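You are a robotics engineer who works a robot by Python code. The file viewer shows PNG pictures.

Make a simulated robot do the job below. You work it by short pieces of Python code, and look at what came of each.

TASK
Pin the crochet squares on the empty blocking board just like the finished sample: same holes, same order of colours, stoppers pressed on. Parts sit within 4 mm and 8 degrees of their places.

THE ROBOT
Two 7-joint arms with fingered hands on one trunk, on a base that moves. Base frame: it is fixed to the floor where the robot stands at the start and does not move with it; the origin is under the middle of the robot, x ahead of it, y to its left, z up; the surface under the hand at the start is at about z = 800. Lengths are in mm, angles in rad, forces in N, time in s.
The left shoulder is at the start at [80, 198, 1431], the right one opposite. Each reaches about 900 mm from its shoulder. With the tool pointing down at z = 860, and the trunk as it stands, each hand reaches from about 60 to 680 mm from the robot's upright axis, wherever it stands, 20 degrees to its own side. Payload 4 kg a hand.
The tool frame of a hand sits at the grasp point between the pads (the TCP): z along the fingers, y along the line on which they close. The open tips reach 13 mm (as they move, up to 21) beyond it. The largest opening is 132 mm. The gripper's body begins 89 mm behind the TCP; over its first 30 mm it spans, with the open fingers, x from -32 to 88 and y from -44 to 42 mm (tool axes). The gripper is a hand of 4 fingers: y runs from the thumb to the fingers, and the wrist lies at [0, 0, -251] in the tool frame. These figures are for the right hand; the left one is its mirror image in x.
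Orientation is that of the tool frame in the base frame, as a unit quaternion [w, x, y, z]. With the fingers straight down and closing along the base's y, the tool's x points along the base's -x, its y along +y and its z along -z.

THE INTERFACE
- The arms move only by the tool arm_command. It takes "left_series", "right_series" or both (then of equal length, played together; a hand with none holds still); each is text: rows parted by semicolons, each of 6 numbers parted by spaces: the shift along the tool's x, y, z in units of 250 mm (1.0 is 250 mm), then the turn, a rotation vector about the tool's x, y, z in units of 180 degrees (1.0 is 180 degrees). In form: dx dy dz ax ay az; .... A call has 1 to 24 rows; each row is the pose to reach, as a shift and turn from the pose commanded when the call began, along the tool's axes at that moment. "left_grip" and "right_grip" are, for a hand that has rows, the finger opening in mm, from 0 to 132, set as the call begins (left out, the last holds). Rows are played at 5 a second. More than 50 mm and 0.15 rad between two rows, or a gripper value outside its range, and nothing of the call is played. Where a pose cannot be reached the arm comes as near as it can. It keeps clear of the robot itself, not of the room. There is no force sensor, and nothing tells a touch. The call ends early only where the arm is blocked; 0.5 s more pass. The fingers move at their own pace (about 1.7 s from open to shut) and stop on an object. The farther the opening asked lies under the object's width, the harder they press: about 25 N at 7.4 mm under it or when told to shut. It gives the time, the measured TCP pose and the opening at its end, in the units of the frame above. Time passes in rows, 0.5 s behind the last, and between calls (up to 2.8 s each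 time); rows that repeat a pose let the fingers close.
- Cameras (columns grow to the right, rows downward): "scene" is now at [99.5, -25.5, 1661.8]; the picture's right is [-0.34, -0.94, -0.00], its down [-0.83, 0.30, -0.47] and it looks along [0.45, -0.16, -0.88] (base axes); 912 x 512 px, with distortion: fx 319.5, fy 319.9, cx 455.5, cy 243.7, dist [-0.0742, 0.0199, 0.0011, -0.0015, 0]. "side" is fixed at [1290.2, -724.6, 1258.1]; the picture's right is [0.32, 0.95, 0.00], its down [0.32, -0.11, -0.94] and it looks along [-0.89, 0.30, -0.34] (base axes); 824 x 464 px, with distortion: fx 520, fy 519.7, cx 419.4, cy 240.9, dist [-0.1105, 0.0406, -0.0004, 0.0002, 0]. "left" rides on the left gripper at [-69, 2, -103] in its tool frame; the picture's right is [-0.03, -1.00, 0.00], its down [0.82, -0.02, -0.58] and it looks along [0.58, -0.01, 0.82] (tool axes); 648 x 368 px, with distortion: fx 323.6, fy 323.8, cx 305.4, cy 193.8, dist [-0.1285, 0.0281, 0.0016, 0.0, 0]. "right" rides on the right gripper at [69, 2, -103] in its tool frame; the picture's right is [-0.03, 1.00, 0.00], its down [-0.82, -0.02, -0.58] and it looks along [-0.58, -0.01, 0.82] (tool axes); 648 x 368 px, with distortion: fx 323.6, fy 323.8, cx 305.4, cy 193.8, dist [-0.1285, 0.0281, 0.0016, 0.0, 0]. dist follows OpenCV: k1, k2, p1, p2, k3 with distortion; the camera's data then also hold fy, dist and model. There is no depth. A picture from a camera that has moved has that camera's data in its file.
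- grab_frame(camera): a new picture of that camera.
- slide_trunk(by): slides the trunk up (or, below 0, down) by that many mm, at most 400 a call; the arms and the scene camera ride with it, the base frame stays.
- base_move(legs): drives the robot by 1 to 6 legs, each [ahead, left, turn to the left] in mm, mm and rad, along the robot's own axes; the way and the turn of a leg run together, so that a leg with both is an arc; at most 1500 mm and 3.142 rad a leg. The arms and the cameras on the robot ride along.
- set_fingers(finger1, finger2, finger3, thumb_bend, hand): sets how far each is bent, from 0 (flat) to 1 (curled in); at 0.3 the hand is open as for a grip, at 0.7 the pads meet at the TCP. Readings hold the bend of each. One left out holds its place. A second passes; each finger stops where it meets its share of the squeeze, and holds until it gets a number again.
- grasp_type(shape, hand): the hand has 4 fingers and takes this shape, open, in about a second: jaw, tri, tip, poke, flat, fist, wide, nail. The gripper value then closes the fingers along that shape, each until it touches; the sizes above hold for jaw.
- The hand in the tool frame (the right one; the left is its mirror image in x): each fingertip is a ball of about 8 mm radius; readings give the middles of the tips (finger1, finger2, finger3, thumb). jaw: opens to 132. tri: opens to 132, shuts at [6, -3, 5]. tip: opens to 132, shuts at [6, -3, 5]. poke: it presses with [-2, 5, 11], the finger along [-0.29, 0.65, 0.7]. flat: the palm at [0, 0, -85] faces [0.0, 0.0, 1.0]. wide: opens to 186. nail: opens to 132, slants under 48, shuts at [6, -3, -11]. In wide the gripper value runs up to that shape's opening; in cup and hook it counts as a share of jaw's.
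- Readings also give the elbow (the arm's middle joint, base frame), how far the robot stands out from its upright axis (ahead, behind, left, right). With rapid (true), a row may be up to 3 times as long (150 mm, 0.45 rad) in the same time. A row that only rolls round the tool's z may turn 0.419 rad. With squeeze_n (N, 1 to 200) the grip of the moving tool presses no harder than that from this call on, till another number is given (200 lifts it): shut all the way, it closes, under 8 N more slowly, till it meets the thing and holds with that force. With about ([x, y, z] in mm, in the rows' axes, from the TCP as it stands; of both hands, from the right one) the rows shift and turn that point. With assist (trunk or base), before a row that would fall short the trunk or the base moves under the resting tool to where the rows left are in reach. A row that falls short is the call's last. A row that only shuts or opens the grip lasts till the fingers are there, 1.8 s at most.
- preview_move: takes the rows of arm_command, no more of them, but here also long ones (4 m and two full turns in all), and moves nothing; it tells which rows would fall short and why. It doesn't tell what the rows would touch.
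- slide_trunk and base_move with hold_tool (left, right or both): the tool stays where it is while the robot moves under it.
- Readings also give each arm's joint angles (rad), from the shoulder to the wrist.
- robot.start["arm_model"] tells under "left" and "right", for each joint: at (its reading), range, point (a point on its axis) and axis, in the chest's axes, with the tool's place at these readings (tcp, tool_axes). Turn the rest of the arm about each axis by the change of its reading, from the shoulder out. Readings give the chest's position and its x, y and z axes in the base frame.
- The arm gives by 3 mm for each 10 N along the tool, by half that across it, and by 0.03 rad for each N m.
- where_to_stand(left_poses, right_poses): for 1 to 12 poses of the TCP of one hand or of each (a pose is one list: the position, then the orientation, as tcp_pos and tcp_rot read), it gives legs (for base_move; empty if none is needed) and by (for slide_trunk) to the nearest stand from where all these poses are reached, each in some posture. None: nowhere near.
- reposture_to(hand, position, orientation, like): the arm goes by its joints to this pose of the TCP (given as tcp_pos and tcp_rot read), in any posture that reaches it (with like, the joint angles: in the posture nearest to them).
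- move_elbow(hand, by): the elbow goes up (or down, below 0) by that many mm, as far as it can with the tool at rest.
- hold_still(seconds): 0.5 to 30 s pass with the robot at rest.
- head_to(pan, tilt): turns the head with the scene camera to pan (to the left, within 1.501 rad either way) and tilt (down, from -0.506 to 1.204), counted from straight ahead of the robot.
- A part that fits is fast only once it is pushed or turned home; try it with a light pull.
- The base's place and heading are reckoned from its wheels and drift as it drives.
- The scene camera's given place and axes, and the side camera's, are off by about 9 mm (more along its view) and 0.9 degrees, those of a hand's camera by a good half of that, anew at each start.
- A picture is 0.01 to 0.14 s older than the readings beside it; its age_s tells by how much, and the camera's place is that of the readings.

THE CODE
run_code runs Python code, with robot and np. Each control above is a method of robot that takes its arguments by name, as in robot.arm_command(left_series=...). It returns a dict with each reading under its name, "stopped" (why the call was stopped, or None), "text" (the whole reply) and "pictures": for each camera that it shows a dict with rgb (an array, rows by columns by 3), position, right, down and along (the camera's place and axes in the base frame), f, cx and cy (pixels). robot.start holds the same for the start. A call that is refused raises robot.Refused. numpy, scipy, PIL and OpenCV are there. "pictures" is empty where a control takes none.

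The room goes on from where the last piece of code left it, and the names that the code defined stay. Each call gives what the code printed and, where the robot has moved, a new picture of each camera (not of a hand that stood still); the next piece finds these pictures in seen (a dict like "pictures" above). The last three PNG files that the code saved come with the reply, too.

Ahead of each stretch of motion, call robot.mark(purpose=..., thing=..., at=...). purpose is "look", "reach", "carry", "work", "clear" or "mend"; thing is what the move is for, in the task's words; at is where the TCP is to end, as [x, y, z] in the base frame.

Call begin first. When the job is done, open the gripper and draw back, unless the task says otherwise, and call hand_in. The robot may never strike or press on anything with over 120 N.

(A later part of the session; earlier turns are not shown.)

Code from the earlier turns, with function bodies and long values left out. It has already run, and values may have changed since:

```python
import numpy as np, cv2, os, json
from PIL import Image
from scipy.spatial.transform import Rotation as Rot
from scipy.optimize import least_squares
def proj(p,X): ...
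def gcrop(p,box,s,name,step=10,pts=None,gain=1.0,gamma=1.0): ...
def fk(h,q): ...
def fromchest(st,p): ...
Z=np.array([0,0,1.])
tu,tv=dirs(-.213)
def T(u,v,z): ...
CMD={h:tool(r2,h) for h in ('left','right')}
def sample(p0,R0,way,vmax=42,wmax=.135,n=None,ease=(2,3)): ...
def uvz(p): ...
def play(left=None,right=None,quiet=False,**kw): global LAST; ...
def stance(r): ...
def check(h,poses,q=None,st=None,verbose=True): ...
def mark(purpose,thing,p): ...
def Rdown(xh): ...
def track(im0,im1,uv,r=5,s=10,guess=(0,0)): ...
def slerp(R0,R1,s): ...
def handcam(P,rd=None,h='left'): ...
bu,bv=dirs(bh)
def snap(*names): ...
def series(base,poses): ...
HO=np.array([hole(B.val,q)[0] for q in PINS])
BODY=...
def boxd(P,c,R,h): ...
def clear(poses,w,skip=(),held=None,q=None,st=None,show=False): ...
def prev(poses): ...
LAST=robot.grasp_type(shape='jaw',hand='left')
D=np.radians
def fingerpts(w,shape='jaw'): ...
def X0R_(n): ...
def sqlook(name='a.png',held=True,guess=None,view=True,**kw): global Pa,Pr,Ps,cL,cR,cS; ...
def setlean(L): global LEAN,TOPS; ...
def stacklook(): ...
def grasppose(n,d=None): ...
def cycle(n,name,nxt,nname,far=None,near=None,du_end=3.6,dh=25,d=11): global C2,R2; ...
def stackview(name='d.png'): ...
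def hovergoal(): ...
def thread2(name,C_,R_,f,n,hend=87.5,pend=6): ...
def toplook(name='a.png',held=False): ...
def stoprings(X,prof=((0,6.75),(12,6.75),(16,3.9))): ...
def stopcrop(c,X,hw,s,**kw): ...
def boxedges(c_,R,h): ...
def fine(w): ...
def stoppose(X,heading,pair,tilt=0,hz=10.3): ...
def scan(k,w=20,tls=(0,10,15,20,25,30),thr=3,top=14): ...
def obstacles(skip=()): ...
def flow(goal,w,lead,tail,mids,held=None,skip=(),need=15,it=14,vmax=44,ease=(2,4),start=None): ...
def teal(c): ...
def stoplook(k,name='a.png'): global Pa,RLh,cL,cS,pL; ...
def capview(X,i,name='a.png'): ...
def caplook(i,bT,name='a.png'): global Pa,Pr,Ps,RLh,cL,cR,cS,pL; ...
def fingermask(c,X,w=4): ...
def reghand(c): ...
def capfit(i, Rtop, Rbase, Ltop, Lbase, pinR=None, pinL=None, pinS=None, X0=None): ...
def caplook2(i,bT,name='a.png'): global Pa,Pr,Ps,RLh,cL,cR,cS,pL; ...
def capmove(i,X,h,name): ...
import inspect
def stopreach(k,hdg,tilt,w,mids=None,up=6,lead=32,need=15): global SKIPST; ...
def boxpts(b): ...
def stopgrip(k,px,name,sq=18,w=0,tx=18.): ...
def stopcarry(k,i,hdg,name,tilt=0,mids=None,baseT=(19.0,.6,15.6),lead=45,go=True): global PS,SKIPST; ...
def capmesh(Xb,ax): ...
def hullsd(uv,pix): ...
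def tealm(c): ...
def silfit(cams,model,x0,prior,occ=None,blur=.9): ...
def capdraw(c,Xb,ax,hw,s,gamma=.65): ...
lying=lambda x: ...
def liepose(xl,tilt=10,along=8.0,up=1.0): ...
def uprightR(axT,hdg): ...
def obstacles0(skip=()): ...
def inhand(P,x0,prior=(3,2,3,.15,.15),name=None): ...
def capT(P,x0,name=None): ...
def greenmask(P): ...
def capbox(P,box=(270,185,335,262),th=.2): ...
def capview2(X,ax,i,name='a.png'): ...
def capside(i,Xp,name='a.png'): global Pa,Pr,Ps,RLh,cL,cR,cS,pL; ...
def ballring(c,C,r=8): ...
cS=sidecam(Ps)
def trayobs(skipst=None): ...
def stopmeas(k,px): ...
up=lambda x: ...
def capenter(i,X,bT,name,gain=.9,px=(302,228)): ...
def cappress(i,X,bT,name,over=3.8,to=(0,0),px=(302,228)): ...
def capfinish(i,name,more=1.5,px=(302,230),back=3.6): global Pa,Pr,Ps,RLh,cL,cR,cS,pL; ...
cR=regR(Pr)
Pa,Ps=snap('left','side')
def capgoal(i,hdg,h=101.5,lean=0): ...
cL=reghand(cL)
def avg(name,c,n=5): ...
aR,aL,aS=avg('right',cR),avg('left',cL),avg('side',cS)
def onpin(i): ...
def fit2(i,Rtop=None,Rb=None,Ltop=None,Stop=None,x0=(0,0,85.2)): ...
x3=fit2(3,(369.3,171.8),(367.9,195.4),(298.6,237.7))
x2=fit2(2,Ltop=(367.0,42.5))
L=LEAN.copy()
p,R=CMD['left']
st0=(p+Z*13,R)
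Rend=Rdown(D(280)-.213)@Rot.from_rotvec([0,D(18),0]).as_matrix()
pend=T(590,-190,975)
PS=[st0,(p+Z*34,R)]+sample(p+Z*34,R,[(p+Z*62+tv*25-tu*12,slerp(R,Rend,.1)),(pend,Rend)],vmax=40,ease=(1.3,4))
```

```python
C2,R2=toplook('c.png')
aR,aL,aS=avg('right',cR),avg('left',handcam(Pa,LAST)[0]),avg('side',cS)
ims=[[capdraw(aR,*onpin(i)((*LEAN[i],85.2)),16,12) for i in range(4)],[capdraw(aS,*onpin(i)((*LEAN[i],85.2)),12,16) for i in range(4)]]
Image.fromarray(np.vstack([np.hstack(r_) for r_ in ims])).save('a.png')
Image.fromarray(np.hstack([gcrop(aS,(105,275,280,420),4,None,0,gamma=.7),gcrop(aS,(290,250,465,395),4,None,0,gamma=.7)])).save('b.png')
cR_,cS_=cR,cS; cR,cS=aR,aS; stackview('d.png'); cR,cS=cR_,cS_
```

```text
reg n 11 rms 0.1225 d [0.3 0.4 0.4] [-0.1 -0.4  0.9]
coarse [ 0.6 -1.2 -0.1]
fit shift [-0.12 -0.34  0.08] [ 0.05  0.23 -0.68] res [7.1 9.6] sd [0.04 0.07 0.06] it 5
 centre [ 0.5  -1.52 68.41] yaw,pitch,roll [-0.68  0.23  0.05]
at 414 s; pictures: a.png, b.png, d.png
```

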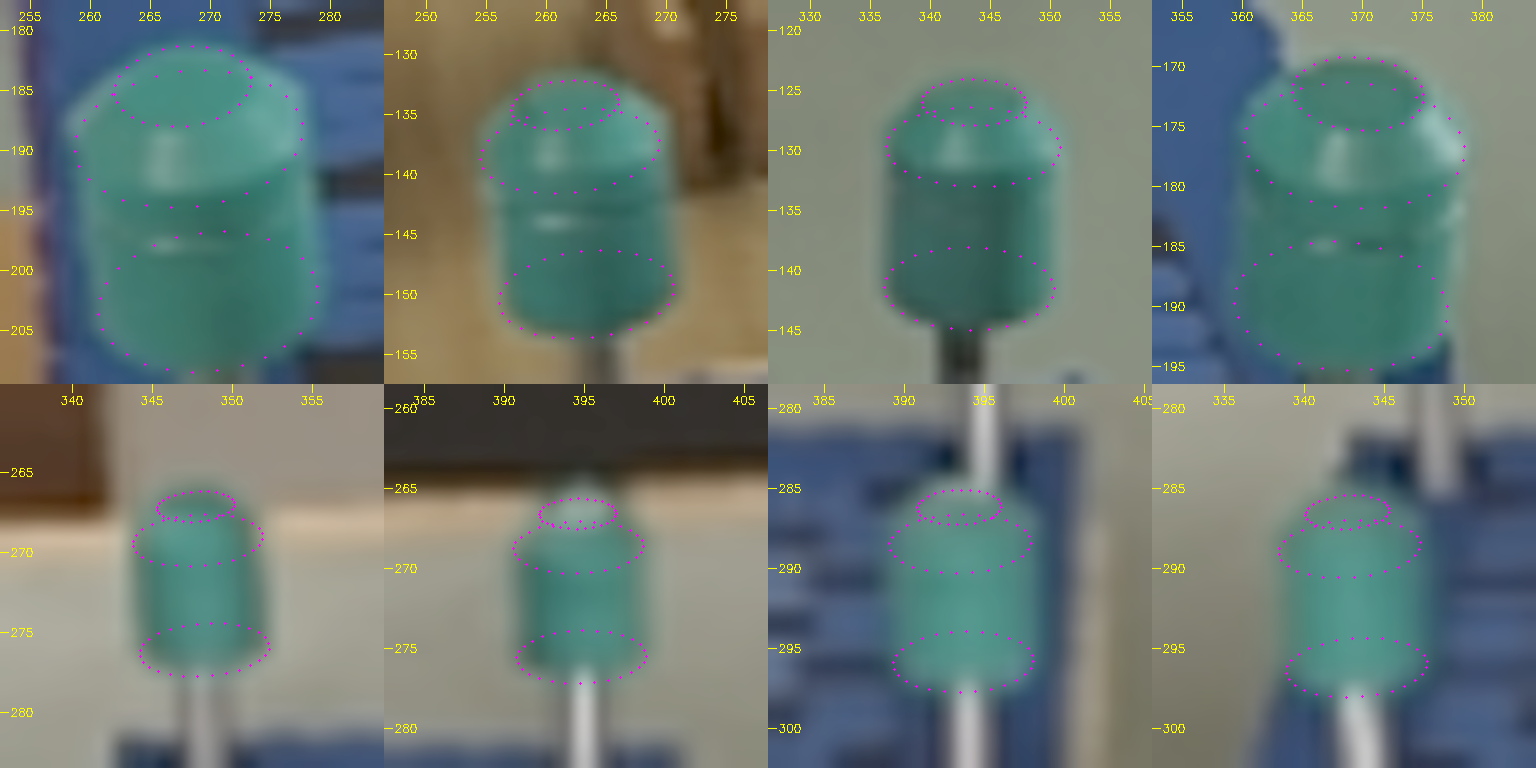

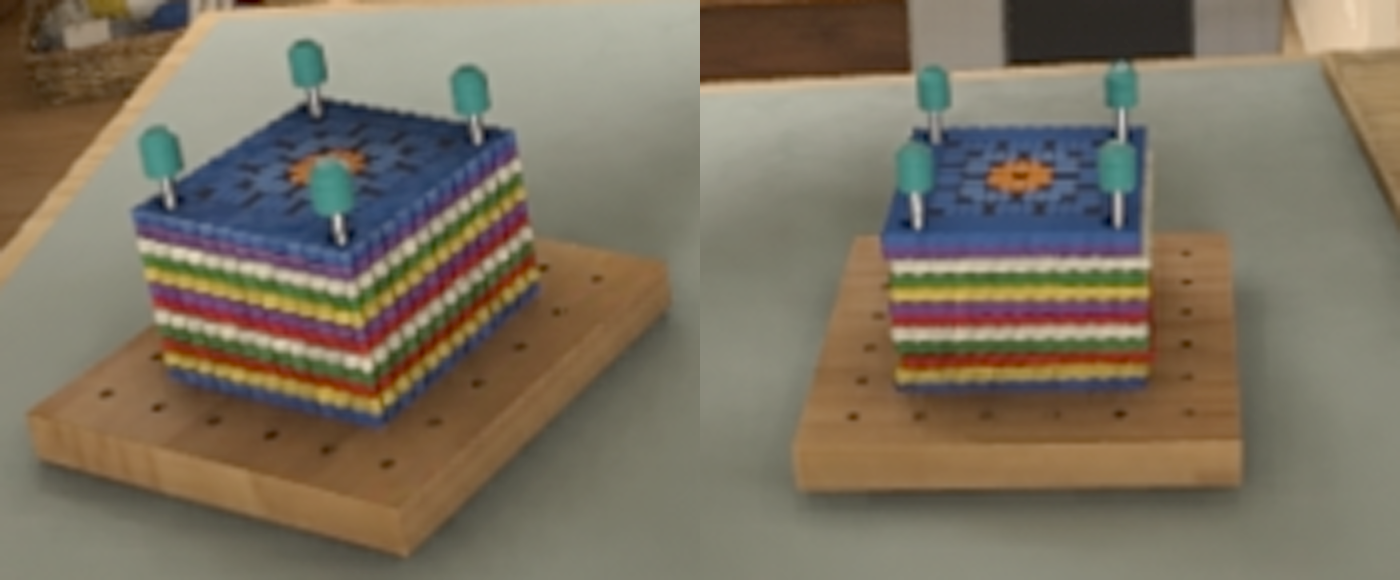

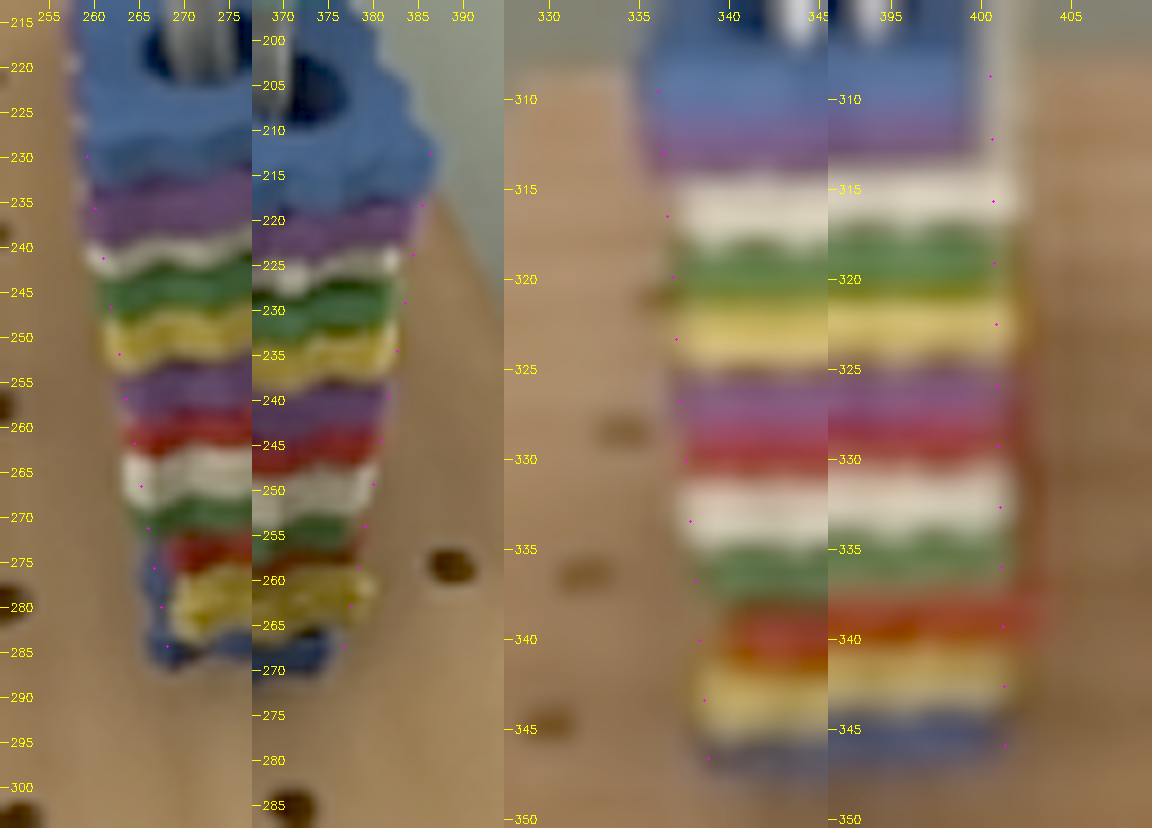

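```python
p,R=CMD['right']; print(uvz(p),uvz(R[:,2]))
ok=False
for d in (T(-110,-30,60),T(-90,-20,70),T(-60,-40,80)):
    PSr=sample(p,R,[(p+d*[.35,.35,.6],R),(p+d,R)],vmax=36,ease=(2,3))
    t=robot.preview_move(right_series=series(CMD['right'],PSr))['text']; o=check('right',PSr,verbose=False); print(t[:160],round(max(x[0] for x in o),1),round(max(x[1] for x in o),2))
    J=[fromchest(stance(LAST),fk('right',x[2])[2]) for x in (o[0],o[-1])]; print([[uvz(j[k]).round(0) for k in (3,5)] for j in J])
    if t.startswith('every') and max(x[1] for x in o)<.35: ok=True; break
if ok: mark('clear','finished blocking board',PSr[-1][0]); r=play(right=PSr)
```

```text
[ 621.64 -551.58  986.48] [ 0.27  0.96 -0.05]
every row is in reach
right fingertips at the last pose, as now bent (base frame): [[445.0, -706.0, 1065.0], [445.0, -708.0, 1029.0], [314.0, -638.0, 1029.0], [ 0.1 0.14
[[array([ 291., -637., 1084.]), array([ 543., -796., 1008.])], [array([ 220., -613., 1077.]), array([ 443., -823., 1058.])]]
t=415.2 right uvz [ 512.7 -582.2 1045.4] err [ 1.  -0.6 -1.1] [-1. -1.  2.] w 131.8 q [0.761, -0.197, 0.822, 1.011, 2.817, -2.833, 1.312] chest 1356.0
at 415 s; pictures: scene, right, side
```

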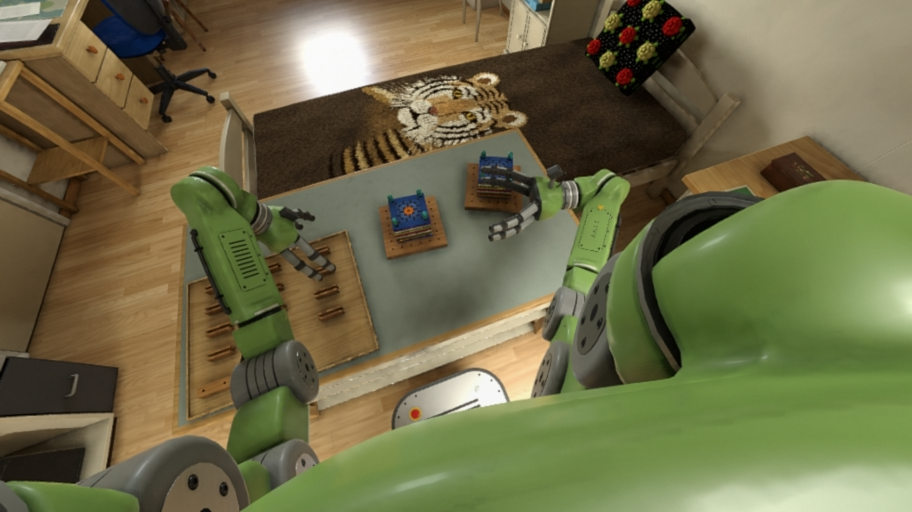

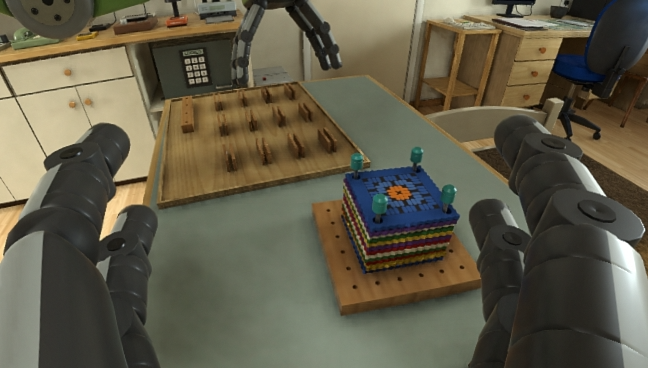

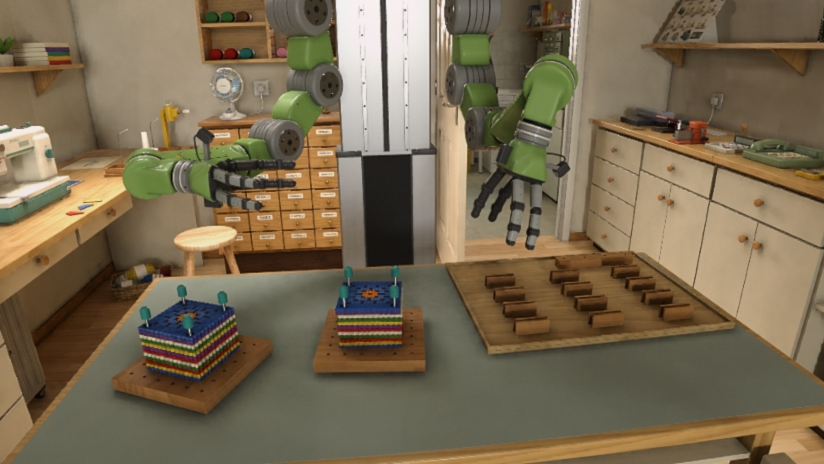

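```python
aS2=avg('side',cS)
for i in range(4):
    u=tuple(proj(cS,HO[i]+Z*93)[0].round().astype(int)); u1,sc=track(aS['rgb'],aS2['rgb'],u,5,4); print(i,(u1-u).round(2),round(sc,2))
Pr,=snap('right'); gcrop(Pr,(300,130,490,320),5,'a.png',0,gamma=.7);
```

```text
0 [ 0.04 -0.12] 0.67
1 [-0.15  0.16] 0.83
2 [-0.01 -0.03] 0.99
3 [ 0.07 -0.  ] 0.97
at 415 s; pictures: a.png
```

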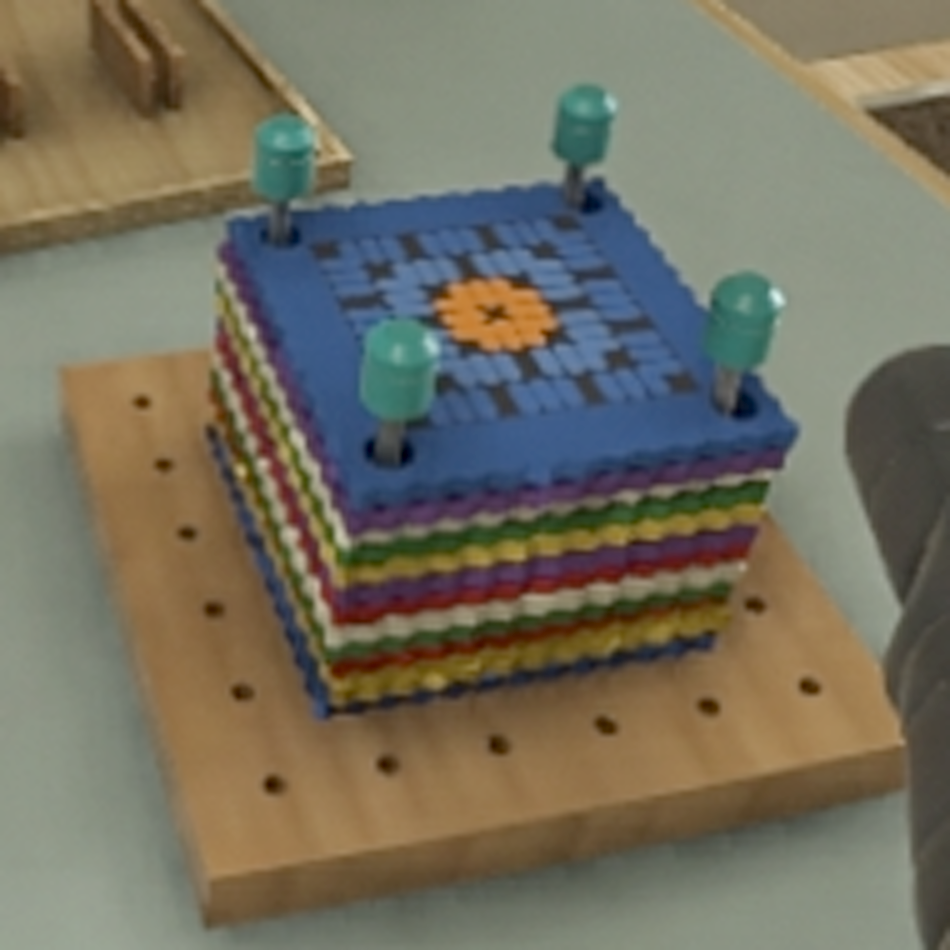

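Request:
hand_in()

```text
Handed in.
```

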